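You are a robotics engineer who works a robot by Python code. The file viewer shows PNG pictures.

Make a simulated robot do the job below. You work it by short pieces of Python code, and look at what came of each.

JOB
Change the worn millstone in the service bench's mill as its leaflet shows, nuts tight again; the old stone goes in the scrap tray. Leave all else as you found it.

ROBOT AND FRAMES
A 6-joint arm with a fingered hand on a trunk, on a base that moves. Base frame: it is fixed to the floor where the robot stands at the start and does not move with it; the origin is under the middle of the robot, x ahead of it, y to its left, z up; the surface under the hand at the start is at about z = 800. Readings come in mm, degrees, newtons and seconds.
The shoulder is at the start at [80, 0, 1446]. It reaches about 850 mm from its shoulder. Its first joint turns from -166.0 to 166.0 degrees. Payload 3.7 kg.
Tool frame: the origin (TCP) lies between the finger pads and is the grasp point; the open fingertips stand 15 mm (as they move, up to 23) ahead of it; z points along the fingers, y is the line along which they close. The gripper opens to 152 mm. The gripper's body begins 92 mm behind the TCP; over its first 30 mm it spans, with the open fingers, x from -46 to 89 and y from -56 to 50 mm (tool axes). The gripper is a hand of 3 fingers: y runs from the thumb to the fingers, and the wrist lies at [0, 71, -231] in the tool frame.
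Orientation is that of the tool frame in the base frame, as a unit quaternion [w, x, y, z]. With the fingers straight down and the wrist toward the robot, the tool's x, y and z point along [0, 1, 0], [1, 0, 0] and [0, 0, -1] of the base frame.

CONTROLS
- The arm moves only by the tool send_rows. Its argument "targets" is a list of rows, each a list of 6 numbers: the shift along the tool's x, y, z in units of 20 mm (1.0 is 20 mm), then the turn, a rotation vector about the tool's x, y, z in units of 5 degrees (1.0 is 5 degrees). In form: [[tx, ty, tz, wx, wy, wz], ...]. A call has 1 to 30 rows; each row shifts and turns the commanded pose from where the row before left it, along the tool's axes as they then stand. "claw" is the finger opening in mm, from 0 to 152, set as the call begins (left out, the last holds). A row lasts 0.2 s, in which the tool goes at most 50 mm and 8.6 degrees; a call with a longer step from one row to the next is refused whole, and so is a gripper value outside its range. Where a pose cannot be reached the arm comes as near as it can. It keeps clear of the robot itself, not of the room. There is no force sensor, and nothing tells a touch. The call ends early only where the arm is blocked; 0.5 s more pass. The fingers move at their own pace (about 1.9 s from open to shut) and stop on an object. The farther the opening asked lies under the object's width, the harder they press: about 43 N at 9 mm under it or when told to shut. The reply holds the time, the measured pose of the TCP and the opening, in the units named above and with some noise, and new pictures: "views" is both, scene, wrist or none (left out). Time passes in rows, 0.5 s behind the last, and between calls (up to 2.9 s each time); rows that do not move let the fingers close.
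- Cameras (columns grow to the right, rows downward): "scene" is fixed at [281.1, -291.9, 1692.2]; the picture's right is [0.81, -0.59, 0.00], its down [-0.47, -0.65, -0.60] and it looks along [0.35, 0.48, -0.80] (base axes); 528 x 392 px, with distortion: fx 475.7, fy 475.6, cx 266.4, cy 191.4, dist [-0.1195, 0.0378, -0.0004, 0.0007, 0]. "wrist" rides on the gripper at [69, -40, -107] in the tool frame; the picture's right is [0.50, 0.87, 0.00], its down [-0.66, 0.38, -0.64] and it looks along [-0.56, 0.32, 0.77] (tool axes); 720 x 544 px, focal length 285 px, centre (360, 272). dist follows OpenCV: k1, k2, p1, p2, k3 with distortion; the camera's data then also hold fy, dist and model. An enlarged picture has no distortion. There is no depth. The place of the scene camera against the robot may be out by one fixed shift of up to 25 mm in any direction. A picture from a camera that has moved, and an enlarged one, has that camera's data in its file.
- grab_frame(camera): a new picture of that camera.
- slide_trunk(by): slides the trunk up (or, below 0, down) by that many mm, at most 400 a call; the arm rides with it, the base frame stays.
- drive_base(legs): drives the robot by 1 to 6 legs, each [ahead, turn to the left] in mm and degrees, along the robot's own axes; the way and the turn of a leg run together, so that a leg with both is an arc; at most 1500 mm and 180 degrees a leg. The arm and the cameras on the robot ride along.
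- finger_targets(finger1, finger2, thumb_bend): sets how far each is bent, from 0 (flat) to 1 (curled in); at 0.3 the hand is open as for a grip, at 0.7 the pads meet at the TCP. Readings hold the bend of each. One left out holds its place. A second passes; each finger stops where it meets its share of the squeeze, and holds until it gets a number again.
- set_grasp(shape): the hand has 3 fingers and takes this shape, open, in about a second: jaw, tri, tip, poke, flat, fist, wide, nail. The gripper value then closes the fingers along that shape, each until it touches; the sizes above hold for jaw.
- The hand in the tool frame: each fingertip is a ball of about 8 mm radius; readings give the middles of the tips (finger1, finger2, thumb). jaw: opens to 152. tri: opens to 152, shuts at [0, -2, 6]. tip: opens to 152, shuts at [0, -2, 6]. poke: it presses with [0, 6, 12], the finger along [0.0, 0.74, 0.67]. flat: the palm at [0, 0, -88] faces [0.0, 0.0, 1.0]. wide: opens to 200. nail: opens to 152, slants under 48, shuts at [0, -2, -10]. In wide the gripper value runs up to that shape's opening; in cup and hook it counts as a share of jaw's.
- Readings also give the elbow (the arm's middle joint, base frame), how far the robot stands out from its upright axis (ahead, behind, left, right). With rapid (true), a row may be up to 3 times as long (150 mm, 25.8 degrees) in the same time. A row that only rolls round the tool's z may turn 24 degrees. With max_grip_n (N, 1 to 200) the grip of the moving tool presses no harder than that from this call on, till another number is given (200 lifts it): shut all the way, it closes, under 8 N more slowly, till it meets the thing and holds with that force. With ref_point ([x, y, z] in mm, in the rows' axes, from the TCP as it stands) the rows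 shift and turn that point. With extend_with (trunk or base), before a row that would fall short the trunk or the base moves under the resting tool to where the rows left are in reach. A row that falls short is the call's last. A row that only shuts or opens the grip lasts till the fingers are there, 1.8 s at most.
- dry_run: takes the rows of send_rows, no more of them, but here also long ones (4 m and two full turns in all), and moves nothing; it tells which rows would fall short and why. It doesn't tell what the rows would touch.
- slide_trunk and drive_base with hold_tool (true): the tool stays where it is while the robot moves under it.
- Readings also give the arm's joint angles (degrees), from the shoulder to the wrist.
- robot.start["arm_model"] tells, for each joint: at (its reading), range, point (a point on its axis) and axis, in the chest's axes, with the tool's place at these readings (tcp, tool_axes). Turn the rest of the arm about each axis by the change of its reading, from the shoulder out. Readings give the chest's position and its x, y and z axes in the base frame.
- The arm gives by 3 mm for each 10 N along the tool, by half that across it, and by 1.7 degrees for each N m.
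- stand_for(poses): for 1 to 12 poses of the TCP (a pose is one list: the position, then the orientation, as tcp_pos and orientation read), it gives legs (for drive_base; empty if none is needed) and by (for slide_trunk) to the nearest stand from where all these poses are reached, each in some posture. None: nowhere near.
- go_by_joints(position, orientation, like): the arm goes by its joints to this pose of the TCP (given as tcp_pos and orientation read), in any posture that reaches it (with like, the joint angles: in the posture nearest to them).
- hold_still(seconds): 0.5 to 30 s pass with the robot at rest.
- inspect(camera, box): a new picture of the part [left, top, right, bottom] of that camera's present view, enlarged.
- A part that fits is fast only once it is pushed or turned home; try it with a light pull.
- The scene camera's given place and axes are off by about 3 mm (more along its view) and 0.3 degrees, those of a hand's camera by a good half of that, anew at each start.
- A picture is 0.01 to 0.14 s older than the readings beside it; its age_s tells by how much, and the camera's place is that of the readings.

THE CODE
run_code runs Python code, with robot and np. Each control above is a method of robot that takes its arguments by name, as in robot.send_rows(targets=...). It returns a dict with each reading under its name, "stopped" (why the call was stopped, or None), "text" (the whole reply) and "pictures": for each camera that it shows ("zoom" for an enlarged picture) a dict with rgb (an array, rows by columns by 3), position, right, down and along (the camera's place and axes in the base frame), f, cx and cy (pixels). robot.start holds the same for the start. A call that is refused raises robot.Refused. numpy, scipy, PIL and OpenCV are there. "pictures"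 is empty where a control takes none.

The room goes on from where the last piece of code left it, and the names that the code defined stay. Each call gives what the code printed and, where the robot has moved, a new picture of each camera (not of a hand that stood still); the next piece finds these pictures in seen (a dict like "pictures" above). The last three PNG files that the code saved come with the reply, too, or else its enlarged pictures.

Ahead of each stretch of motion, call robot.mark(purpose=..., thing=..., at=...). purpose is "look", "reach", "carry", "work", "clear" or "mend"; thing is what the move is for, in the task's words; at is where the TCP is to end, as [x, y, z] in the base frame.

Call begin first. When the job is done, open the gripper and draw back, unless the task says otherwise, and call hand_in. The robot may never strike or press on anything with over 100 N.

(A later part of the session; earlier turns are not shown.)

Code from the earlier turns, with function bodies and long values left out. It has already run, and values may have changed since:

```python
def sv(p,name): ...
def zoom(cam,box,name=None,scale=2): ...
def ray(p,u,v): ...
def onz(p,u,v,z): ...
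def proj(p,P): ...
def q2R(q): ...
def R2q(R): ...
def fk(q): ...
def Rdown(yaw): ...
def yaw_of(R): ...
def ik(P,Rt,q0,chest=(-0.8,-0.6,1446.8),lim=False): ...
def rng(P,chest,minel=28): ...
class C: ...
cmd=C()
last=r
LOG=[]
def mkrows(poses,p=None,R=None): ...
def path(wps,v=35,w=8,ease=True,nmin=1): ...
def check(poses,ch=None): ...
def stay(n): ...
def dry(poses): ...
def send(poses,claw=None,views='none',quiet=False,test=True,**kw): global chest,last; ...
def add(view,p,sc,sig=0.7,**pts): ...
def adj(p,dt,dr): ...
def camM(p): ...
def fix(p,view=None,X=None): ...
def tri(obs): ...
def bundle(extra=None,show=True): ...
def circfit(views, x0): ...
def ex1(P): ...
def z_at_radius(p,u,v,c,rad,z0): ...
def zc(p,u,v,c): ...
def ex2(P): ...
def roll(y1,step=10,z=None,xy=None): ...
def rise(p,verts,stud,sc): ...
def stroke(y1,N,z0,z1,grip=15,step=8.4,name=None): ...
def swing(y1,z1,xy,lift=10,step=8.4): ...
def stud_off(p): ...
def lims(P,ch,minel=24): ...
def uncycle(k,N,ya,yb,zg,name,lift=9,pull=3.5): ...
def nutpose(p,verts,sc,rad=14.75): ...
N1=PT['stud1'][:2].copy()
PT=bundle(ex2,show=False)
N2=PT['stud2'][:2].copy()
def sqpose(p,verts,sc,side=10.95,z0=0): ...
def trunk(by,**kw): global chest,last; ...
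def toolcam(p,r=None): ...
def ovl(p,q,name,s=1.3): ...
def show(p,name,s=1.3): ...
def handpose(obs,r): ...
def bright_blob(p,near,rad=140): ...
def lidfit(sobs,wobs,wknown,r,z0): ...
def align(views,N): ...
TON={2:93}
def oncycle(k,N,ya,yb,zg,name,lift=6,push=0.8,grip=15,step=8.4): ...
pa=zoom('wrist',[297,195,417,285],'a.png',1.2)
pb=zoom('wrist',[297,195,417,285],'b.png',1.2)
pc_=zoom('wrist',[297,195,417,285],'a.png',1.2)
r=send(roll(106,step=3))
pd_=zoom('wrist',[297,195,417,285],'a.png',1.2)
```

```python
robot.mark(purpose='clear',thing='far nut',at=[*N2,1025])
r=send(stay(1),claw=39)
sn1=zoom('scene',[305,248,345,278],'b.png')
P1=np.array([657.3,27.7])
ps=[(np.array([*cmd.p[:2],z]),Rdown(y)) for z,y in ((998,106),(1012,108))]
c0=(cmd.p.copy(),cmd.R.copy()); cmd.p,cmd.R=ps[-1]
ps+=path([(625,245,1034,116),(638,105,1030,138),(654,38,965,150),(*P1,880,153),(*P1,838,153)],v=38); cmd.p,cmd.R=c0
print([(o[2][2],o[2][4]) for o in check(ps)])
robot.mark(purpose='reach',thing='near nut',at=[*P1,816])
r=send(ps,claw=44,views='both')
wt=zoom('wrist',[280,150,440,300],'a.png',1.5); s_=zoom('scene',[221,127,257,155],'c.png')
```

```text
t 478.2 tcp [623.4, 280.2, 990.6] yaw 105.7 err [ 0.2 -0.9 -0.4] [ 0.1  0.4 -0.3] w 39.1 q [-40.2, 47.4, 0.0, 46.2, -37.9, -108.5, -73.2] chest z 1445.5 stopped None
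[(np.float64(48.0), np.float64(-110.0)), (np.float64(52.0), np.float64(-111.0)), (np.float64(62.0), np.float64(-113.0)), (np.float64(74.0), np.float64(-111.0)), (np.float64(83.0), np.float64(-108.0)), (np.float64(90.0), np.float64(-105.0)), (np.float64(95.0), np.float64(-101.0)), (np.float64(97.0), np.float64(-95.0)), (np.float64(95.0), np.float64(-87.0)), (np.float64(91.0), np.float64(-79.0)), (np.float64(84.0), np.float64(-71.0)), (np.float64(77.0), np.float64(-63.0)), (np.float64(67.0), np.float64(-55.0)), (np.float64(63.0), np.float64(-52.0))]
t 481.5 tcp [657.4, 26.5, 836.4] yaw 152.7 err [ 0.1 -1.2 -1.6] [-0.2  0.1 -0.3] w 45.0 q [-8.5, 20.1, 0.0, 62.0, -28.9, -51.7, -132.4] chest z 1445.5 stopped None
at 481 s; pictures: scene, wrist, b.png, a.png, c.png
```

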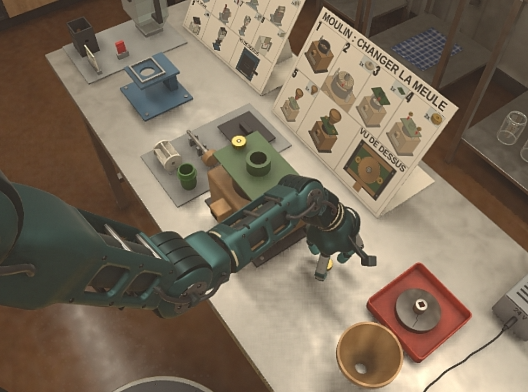

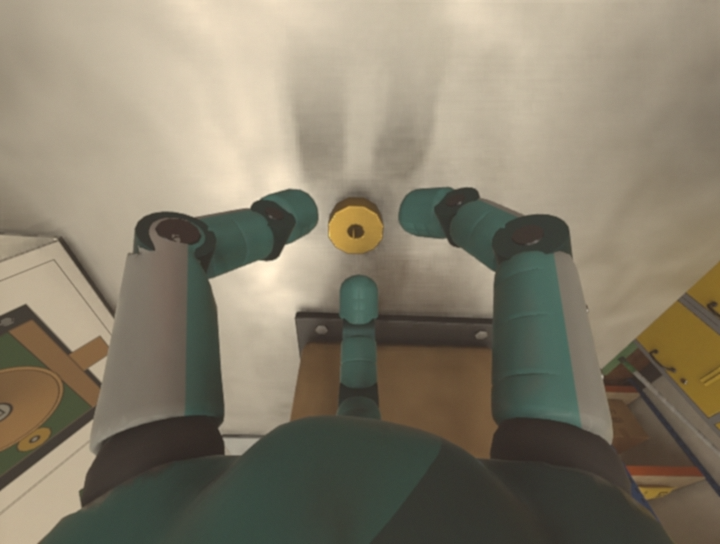

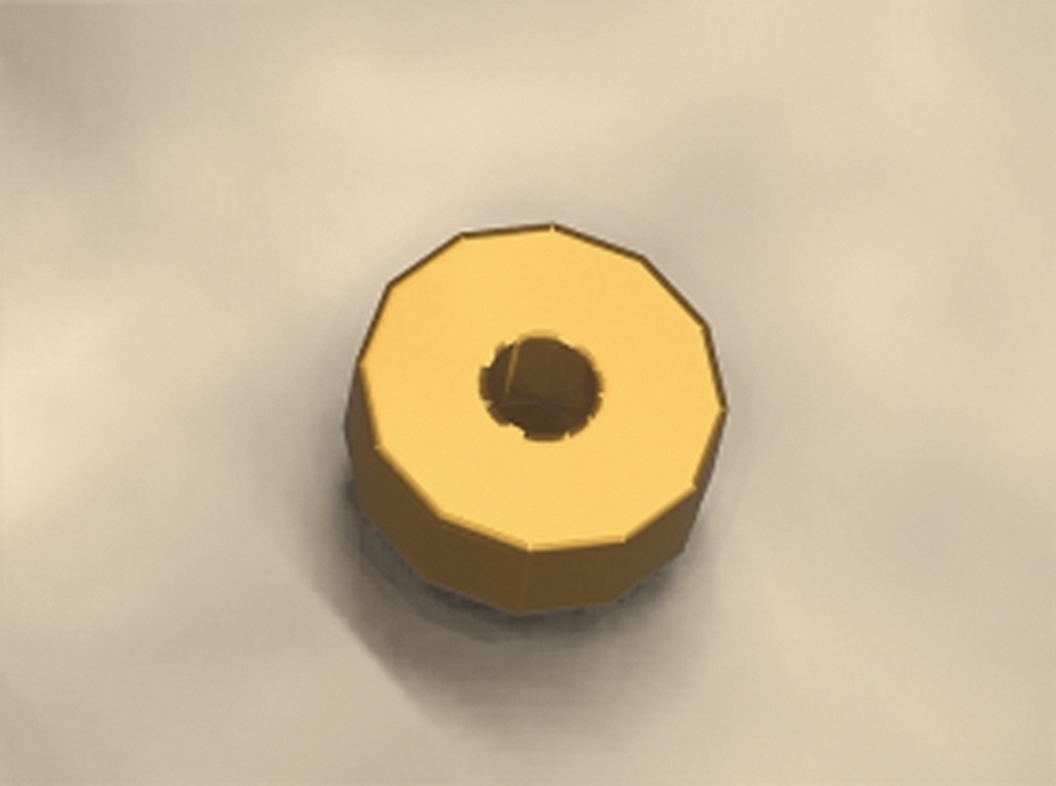

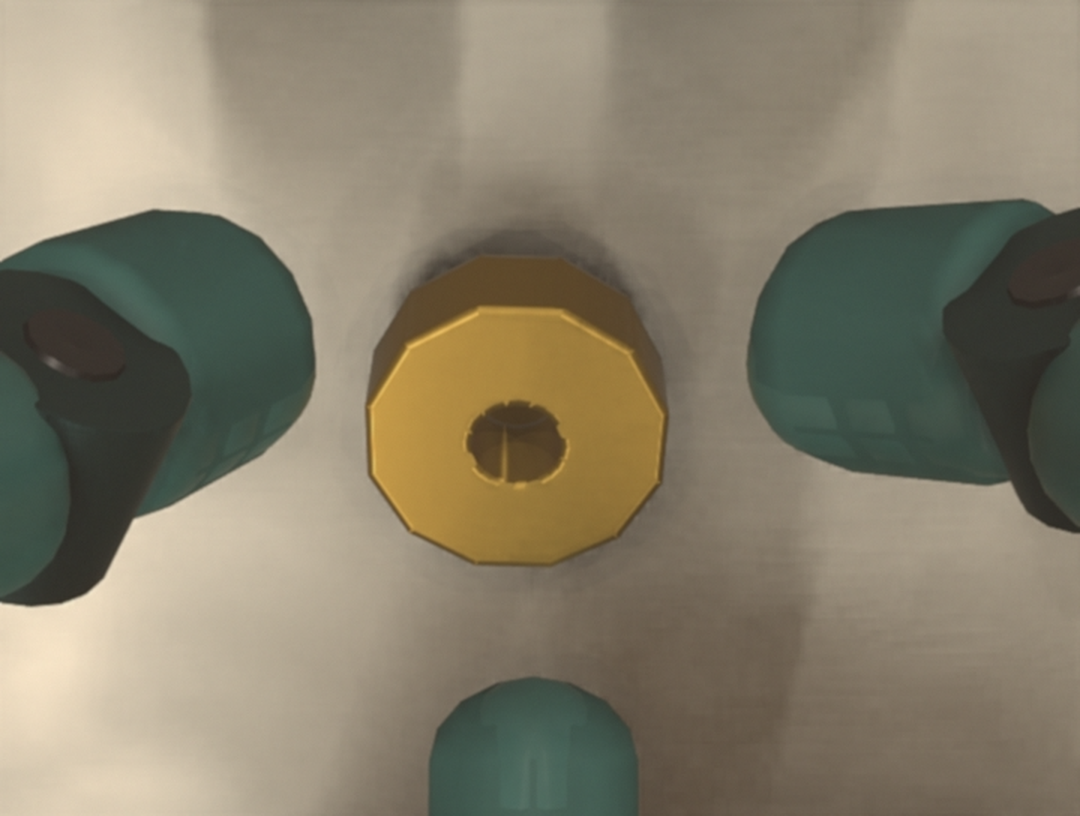

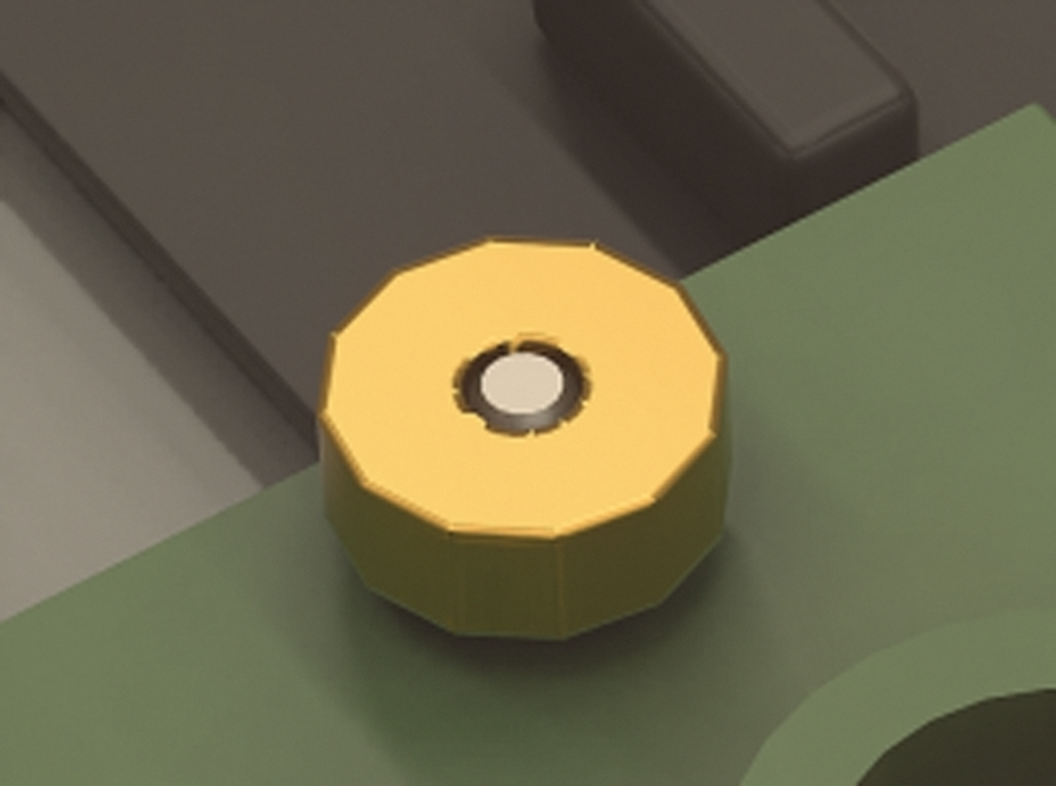

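```python
pc=onz(fix(wt),516/1.5,443/1.5,815.3); T=np.array(last['tcp_pos']); print(pc,pc-T)
G=cmd.p[:2]+(pc-T)[:2]*0.8
r=send(path([(*G,826,153),(*G,817.3,153)],v=8),views='wrist')
r=send(stay(1),claw=15,max_grip_n=15); print(r['fingertips'])
wg=zoom('wrist',[297,195,417,285],'a.png',1.2)
NT=N1+[0,-0.5]
ps=[(np.array([*G,z]),cmd.R.copy()) for z in (823,837)]
c0=cmd.p.copy(); cmd.p=ps[-1][0]
ps+=path([(655,36,950,162),(640,85,1020,176),(*NT,1026,188),(*NT,1013,188)],v=36); cmd.p=c0
print([o[2][5] for o in check(ps)])
robot.mark(purpose='carry',thing='near nut',at=[*NT,1013])
r=send(ps,views='both'); RH=r
wh=zoom('wrist',[297,185,417,275],'b.png',1.5); shv=zoom('scene',[258,160,302,202],'c.png')
```

```text
[660.129  29.047 815.3  ] [  2.729   2.547 -21.1  ]
t 482.6 tcp [659.6, 28.9, 816.9] yaw 152.7 err [ 0.1 -0.8 -0.4] [-0.3  0.2 -0.3] w 45.0 q [-8.9, 22.0, 0.0, 54.4, -31.6, -47.1, -128.2] chest z 1445.5 stopped None
t 483.6 tcp [659.7, 28.9, 816.7] yaw 152.7 err [ 0.2 -0.8 -0.6] [-0.3  0.1 -0.3] w 28.7 q [-8.8, 22.0, 0.0, 54.4, -31.6, -47.0, -128.2] chest z 1445.5 stopped None
[[17.2, 10.2, 5.6], [-16.5, 10.6, 5.4], [0.1, -20.0, 5.1]]
[np.float64(-130.0), np.float64(-132.0), np.float64(-136.0), np.float64(-143.0), np.float64(-150.0), np.float64(-156.0), np.float64(-161.0), np.float64(-165.0), np.float64(-168.0), np.float64(-170.0), np.float64(-169.0)]
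t 486.3 tcp [622.6, 144.5, 1011.9] yaw -172.0 err [ 0.8 -0.4 -1.1] [-0.3  0.4  0. ] w 29.0 q [-20.7, 18.7, 0.0, 103.3, -8.3, -83.2, -169.2] chest z 1445.5 stopped None
at 486 s; pictures: scene, wrist, a.png, b.png, c.png
```

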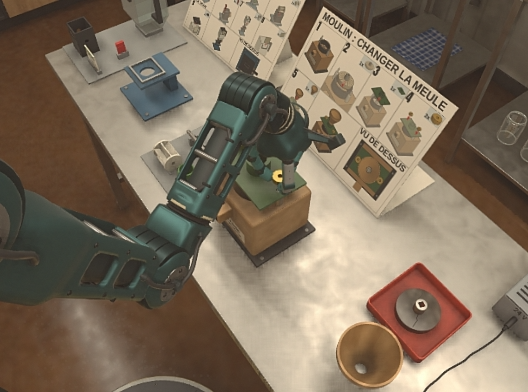

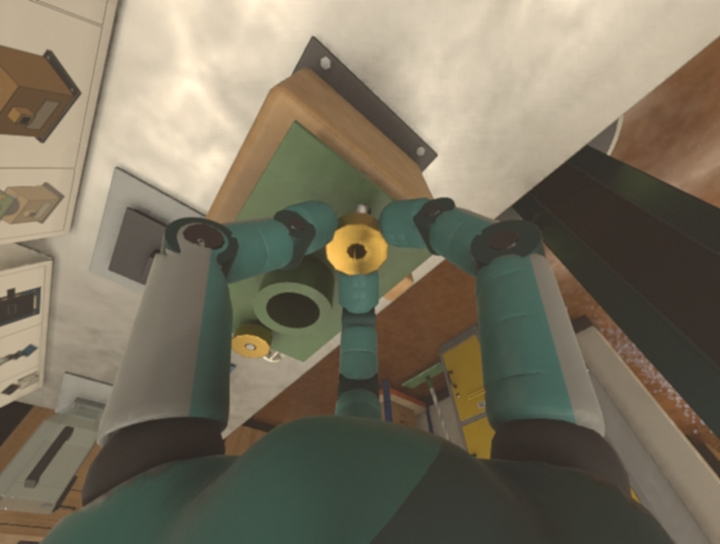

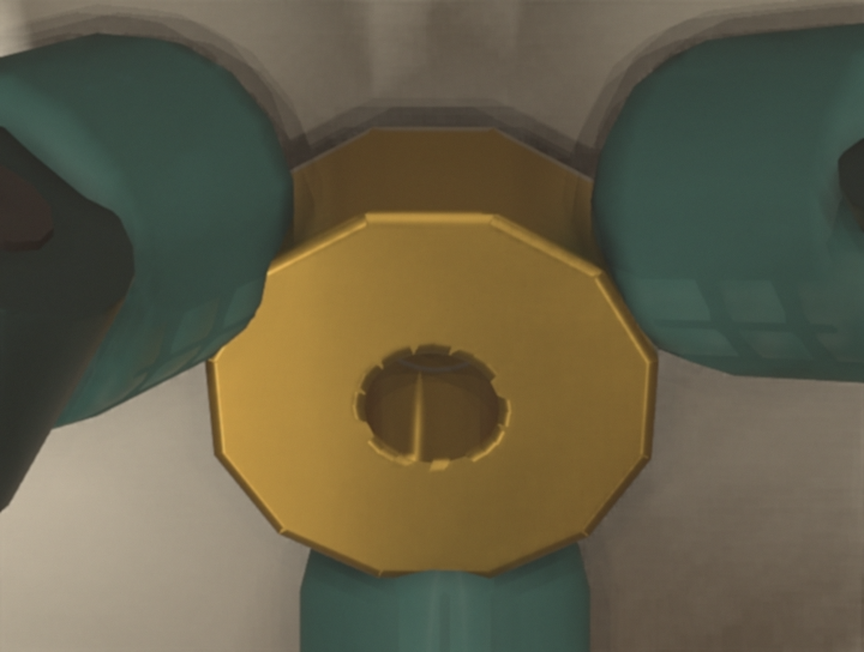

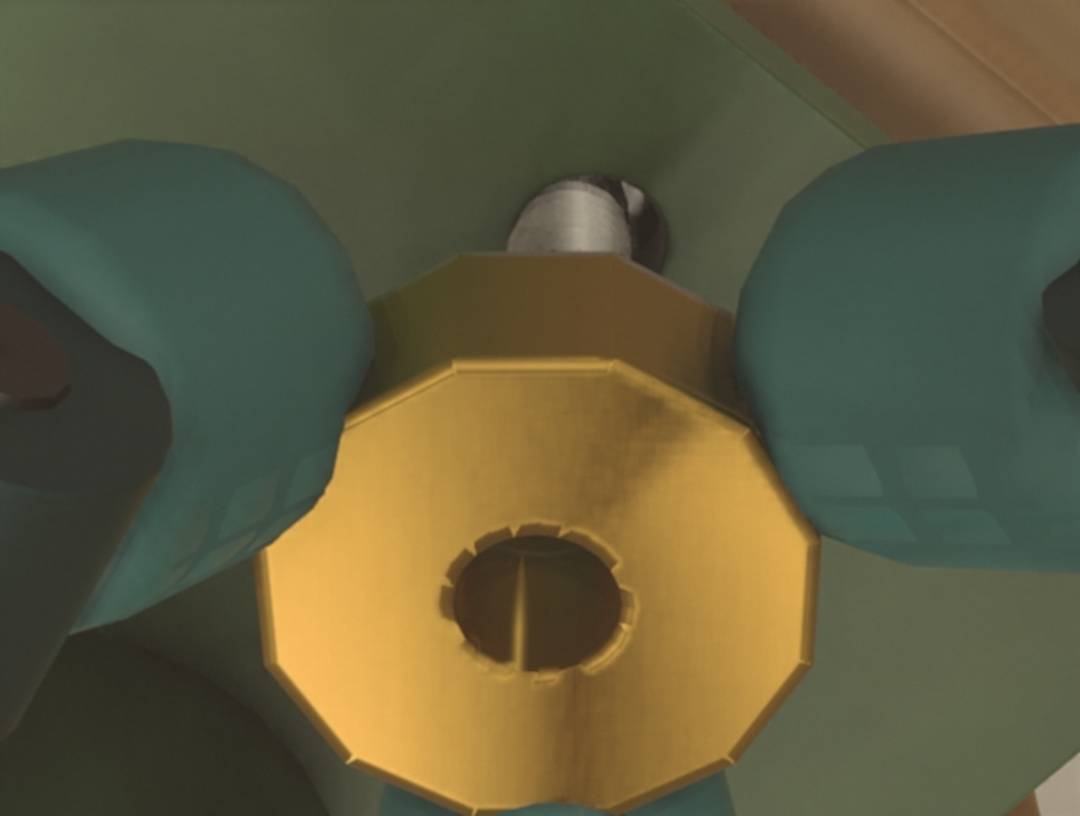

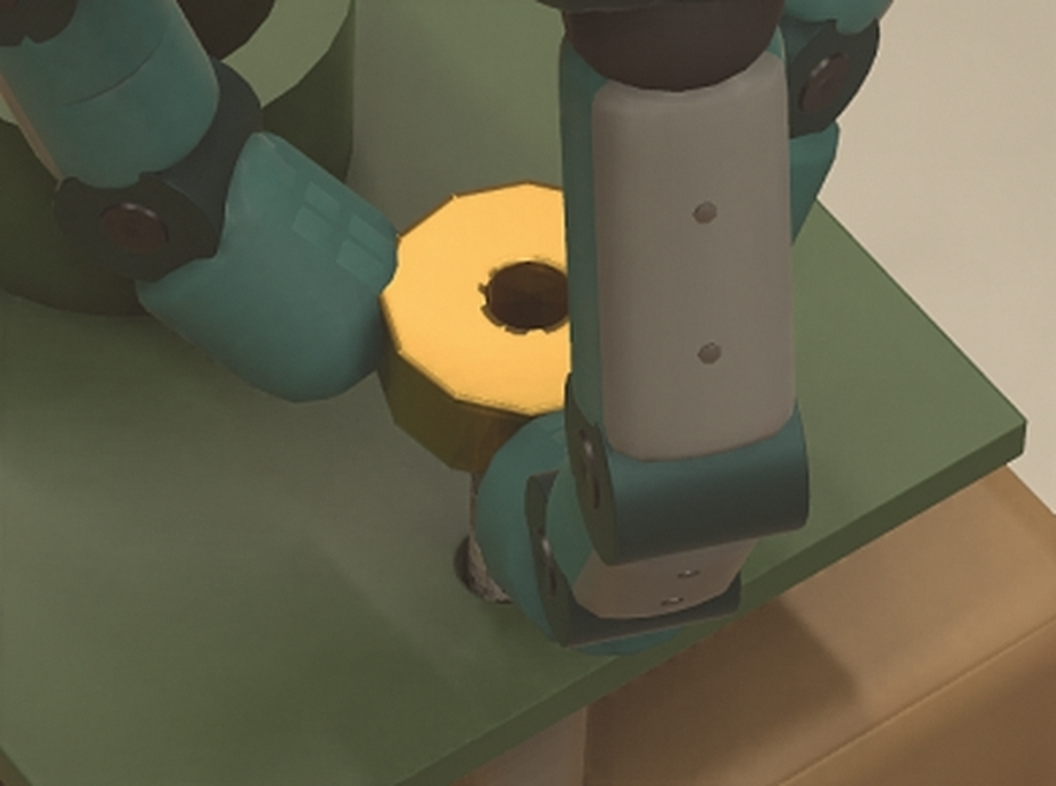

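```python
print(cmd.p, yaw_of(cmd.R), N1, NT)
print(proj(fix(shv),PT['stud1'])*2)
```

```text
[ 621.793  144.922 1013.   ] -172.0 [621.793 145.422] [621.793 144.922]
[[510.905 455.023]]
at 486 s; pictures: none, as the robot has not moved
```

```python
wh=zoom('wrist',[297,185,417,275],'a.png',1.5)
shv=zoom('scene',[258,160,302,202],'b.png',2)
print(wh['rgb'].shape, shv['rgb'].shape)
print(proj(fix(shv),PT['stud1'])*2, proj(fix(shv),np.array(PT['stud1'])-[0,0,10])*2, proj(fix(wh),PT['stud1'])*1.5)
d=align([(wh,(538,604),(570,245),1.5),(shv,(529,296),(511,455),2)],N1); print(d)
print(LOG[-1])
```

```text
(544, 720, 3) (393, 528, 3)
[[510.905 455.023]] [[508.379 515.738]] [[562.701 379.862]]
lateral [-2.05 -1.11] [[-0.78, -0.63], [-0.78, 0.63]]
[2.032 0.749]
(486.3, array([ 621.793,  144.922, 1013.   ]), np.float64(-172.0), array([ 0.807, -0.422, -1.1  ]), array([-0.271,  0.387,  0.027]), 29.0)
at 486 s; pictures: a.png, b.png
```

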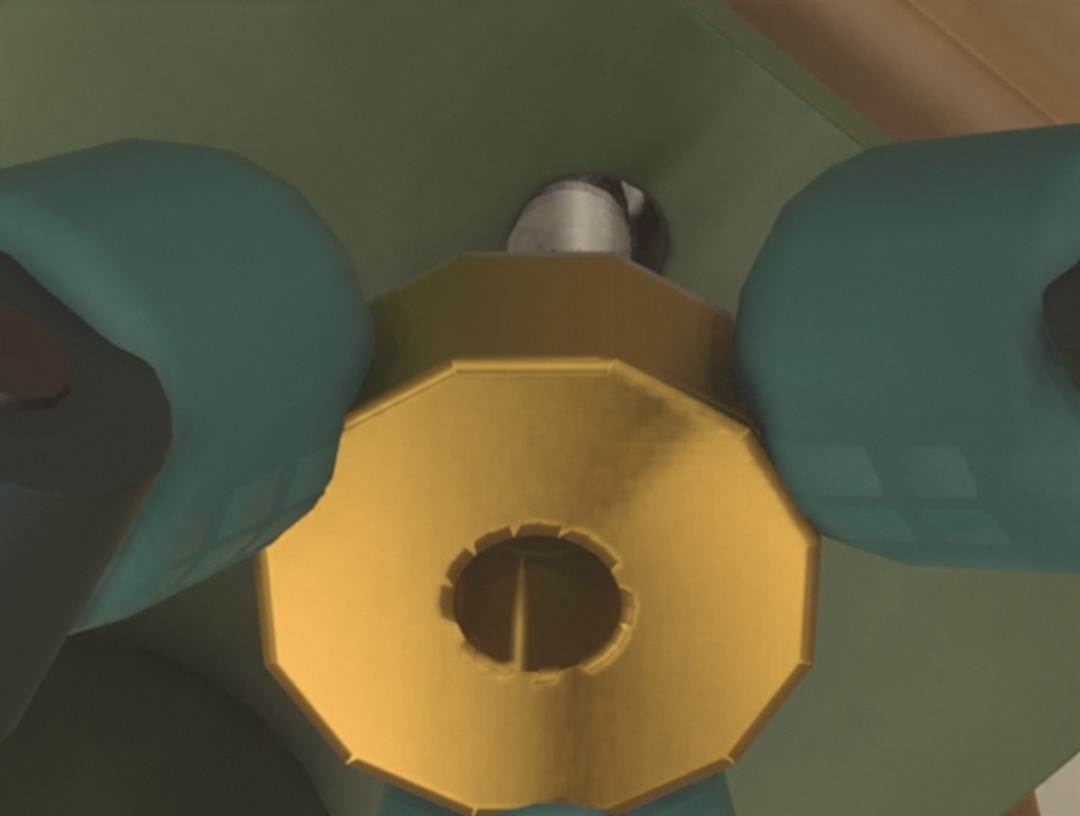

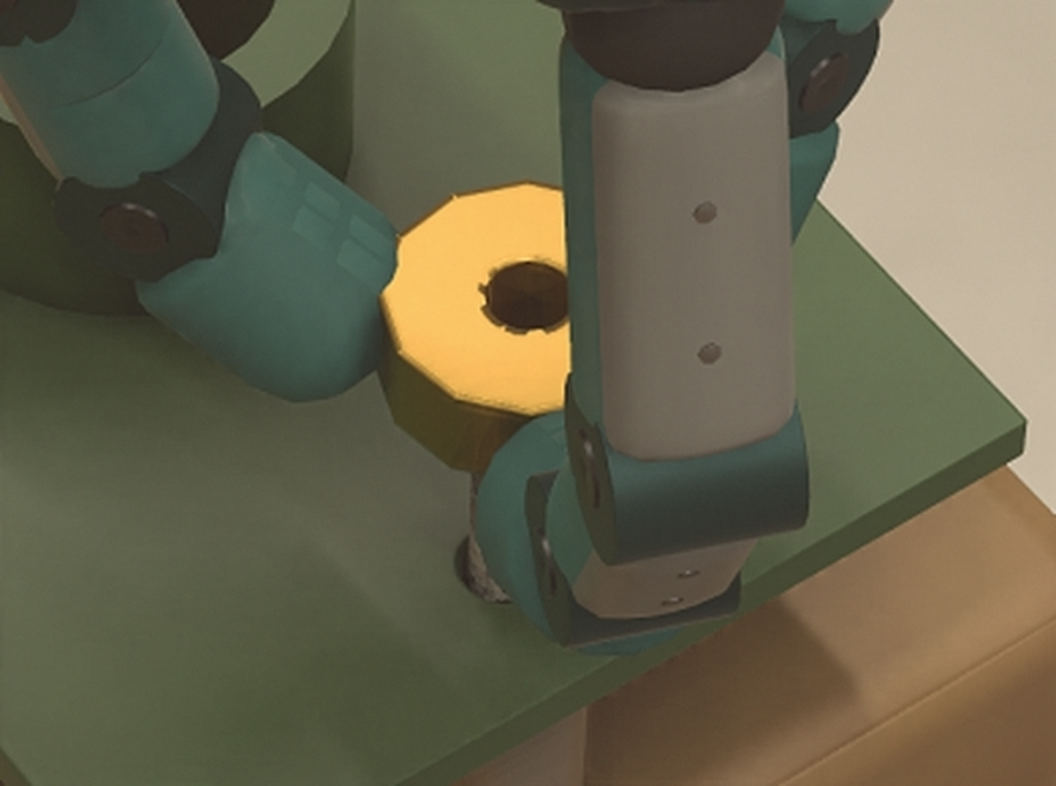

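```python
robot.mark(purpose="carry",thing="near nut",at=[620.3,144.4,993])
NT=NT-0.75*d
r=send(path([(*NT,1006.5,188)],v=3))
wh=zoom('wrist',[297,185,417,275],'a.png',1.5)
shv=zoom('scene',[258,160,302,202],'b.png',2)
print(NT)
```

```text
t 487.6 tcp [621.5, 143.2, 1006.1] yaw -172.1 err [ 1.2 -1.2 -0.4] [-0.3  0.4 -0.1] w 29.4 q [-20.6, 18.0, 0.0, 103.1, -8.3, -82.2, -169.1] chest z 1445.5 stopped None
[620.269 144.36 ]
at 488 s; pictures: scene, wrist, a.png, b.png
```

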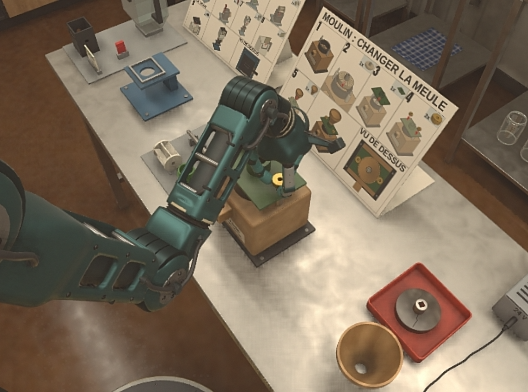

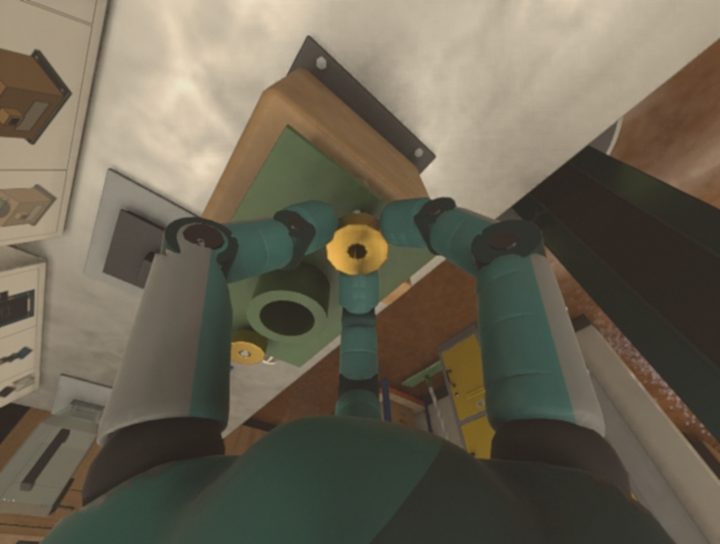

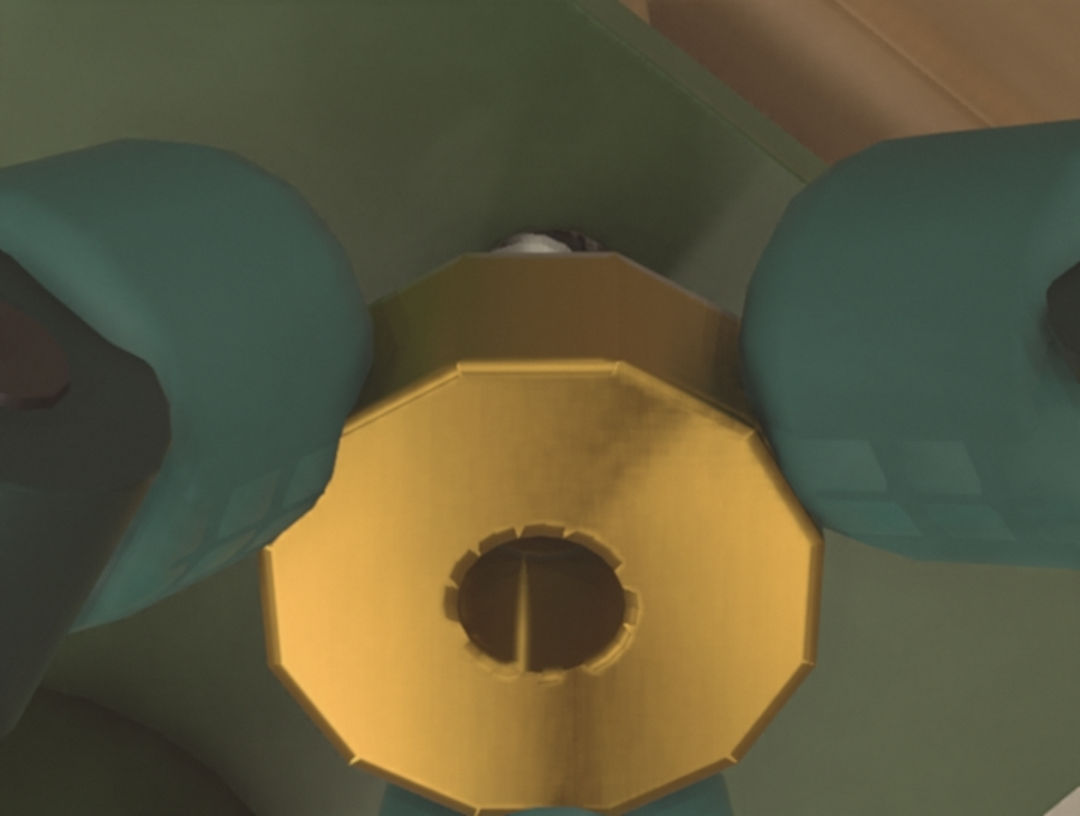

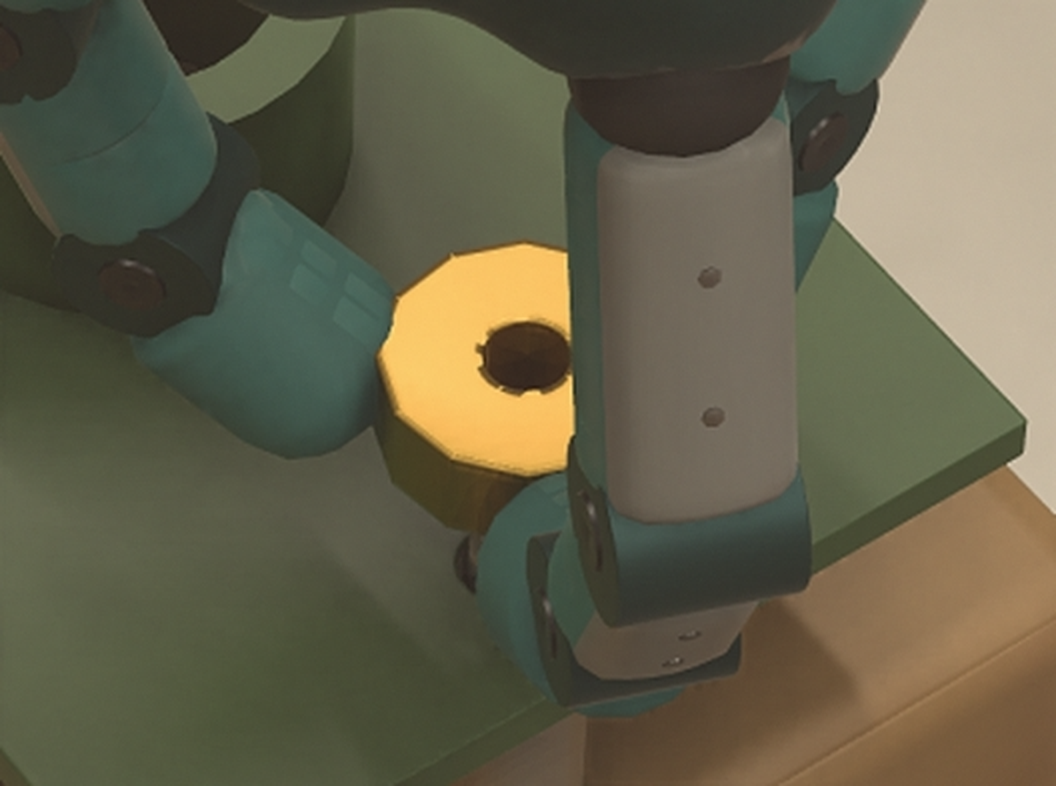

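```python
d=align([(wh,(542,604),(534,260),1.5),(shv,(525,356),(511,455),2)],N1); print(d)
```

```text
lateral [ 0.5  -0.97] [[-0.8, -0.61], [-0.78, 0.63]]
[ 0.283 -1.192]
at 488 s; pictures: none, as the robot has not moved
```

```python
NT=NT-0.7*d
r=send(path([(*NT,1005,188),(*NT,998.5,188)],v=2))
wh=zoom('wrist',[297,185,417,275],'a.png',1.5)
shv=zoom('scene',[258,160,302,202],'b.png',2)
print(NT)
```

```text
t 489.3 tcp [620.0, 145.0, 998.5] yaw -172.1 err [-0.1 -0.2  0. ] [-0.3  0.4 -0.1] w 29.1 q [-20.8, 17.5, 0.0, 101.9, -8.4, -80.6, -168.7] chest z 1445.5 stopped None
[620.071 145.195]
at 489 s; pictures: scene, wrist, a.png, b.png
```

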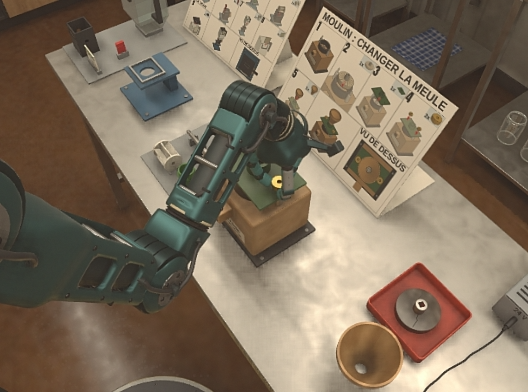

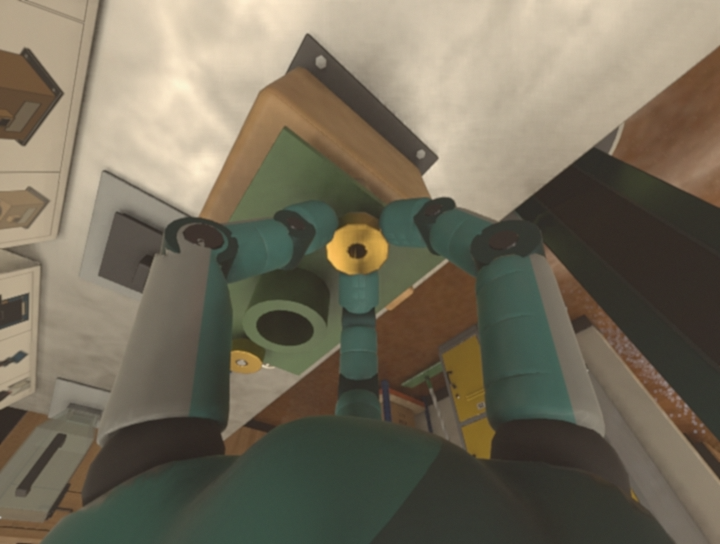

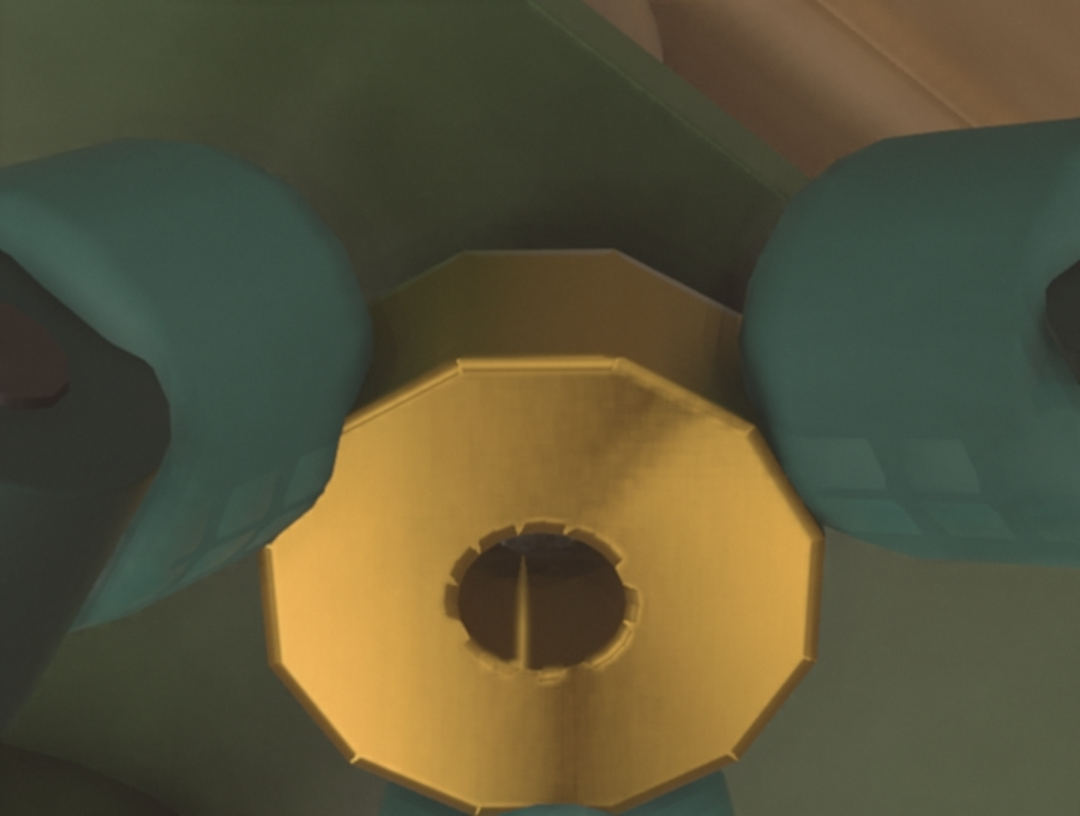

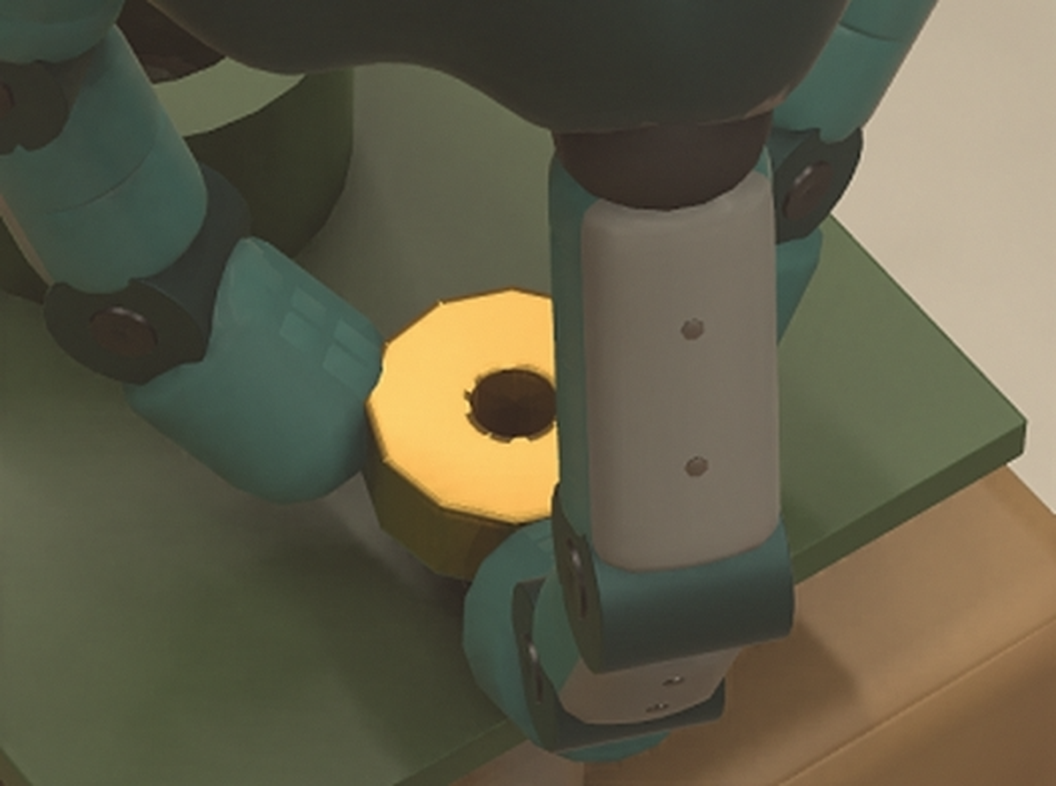

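```python
r=send(path([(*NT,991.5,188)],v=2))
p=zoom('wrist',[297,195,417,285],'a.png',1.2); print(stud_off(p))
shv=zoom('scene',[258,160,302,202],'b.png',2)
```

```text
t 490.8 tcp [621.5, 143.2, 993.1] yaw -172.3 err [ 1.4 -2.   1.6] [-0.1  0.2 -0.3] w 29.4 q [-20.8, 17.3, 0.0, 101.1, -8.5, -79.5, -168.5] chest z 1445.6 stopped None
(array([361.7, 342.8]), array([ -0.6, -23.6]), 2196)
at 491 s; pictures: scene, wrist, a.png, b.png
```

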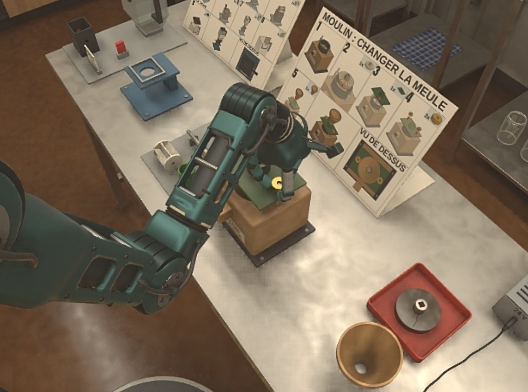

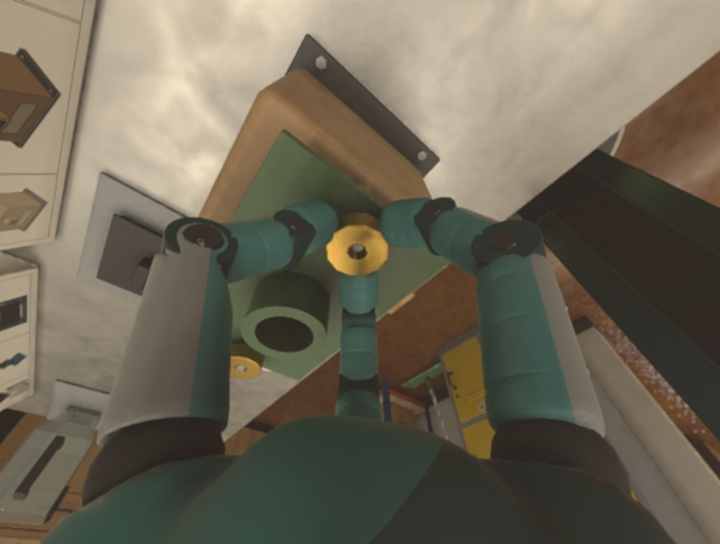

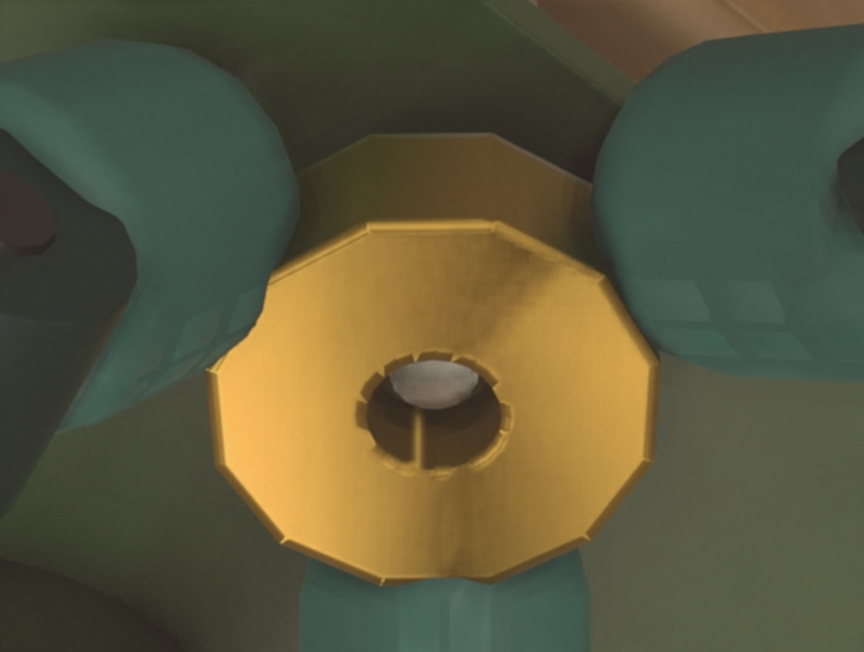

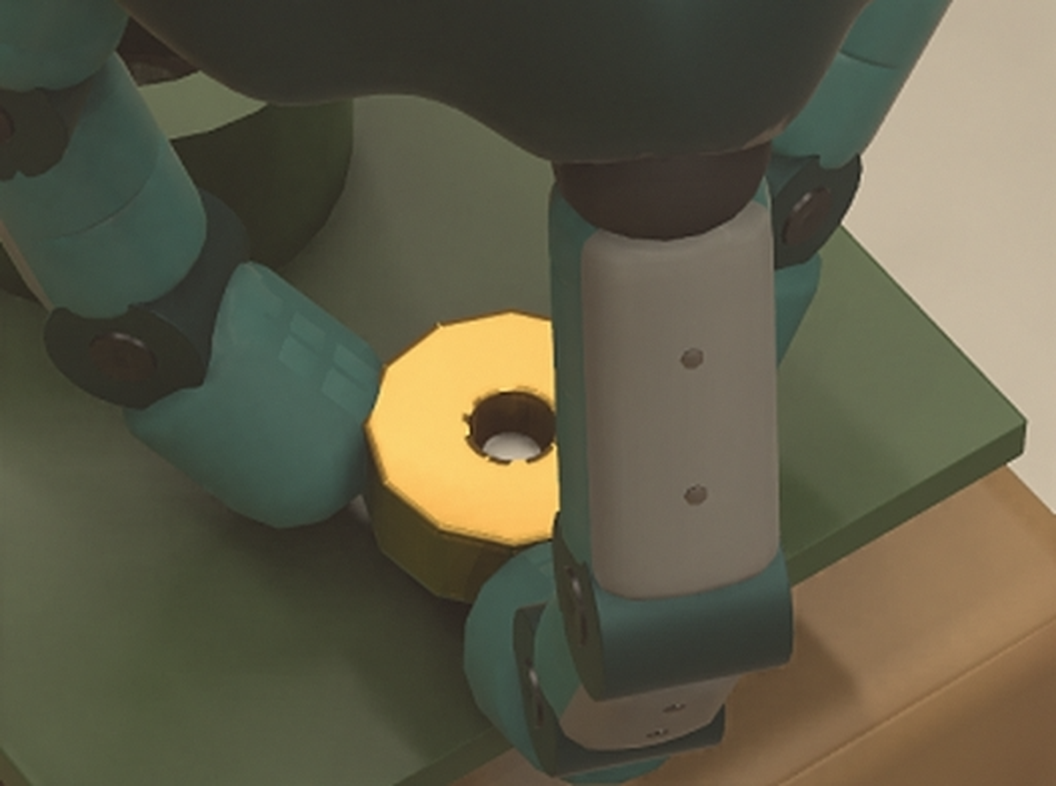

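```python
robot.mark(purpose="work",thing="near nut",at=[621.8,145.4,992])
cmd.p[:2]+=(N1-NT)*0.6
r=send(roll(104,step=8.4,z=991.2,xy=N1)); TON[1]=84
p=zoom('wrist',[297,195,417,285],'a.png',1.2); print(stud_off(p))
shv=zoom('scene',[258,160,302,202],'b.png',2)
```

```text
t 493.5 tcp [620.0, 144.9, 992.9] yaw 104.1 err [-1.8 -0.5  1.7] [-0.3 -0.3  0.1] w 29.4 q [-27.7, 30.2, 0.0, 79.1, -43.1, -113.3, -92.7] chest z 1446.4 stopped None
(array([358.9, 347.4]), array([  0.6, -23.2]), 2320)
at 493 s; pictures: scene, wrist, a.png, b.png
```

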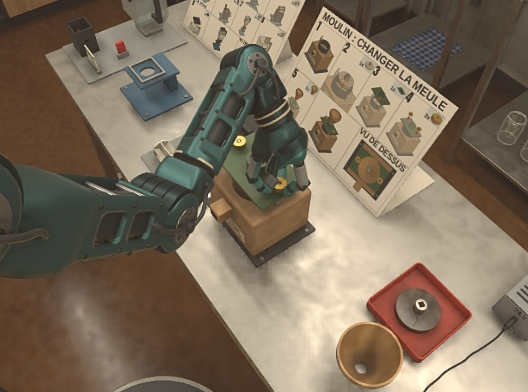

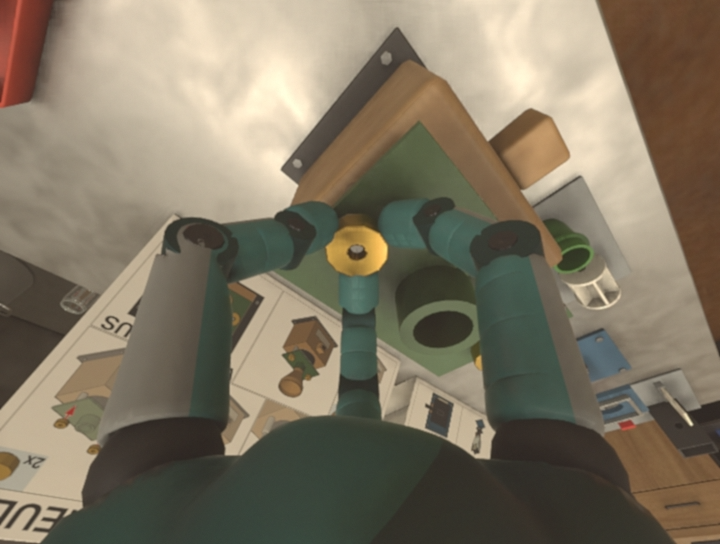

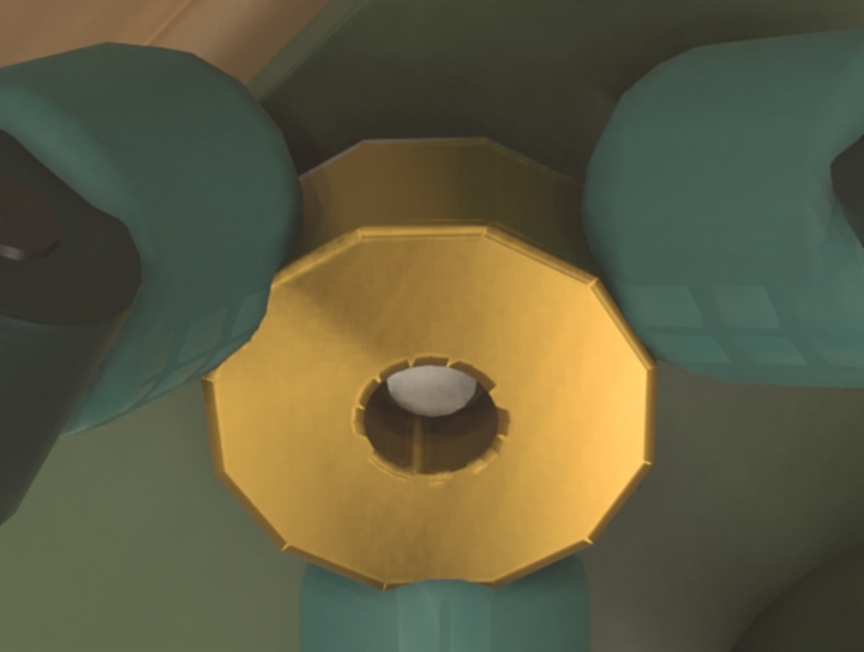

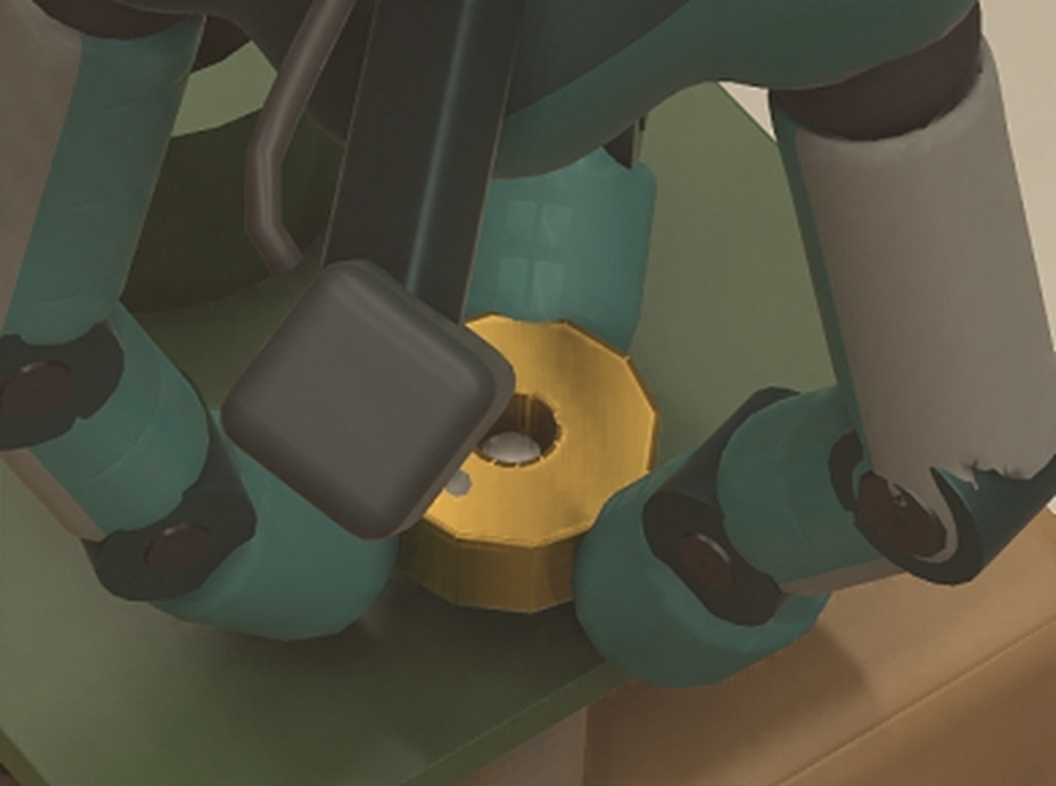

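```python
for i in range(2):
    p,so=oncycle(1,N1,188,104,994.8-TON[1]/360,'a.png',lift=10,push=0.8)
shv=zoom('scene',[258,160,302,202],'b.png',2)
```

```text
on 168 free err [ 0.  -1.7 -0.8] end err [-1.4 -0.  -0.5] [-0.1 -0.  -0.2] z 993.3 w 27.7 (array([349.9, 336.2]), array([  0.6, -22.3]), 2536)
on 252 free err [1.7 0.1 0.4] end err [-0.6  1.1 -0.5] [ 0.  -0.1  0. ] z 993.0 w 28.7 (array([350.1, 332.8]), array([  0.7, -21.2]), 2728)
at 507 s; pictures: scene, wrist, a.png, b.png
```

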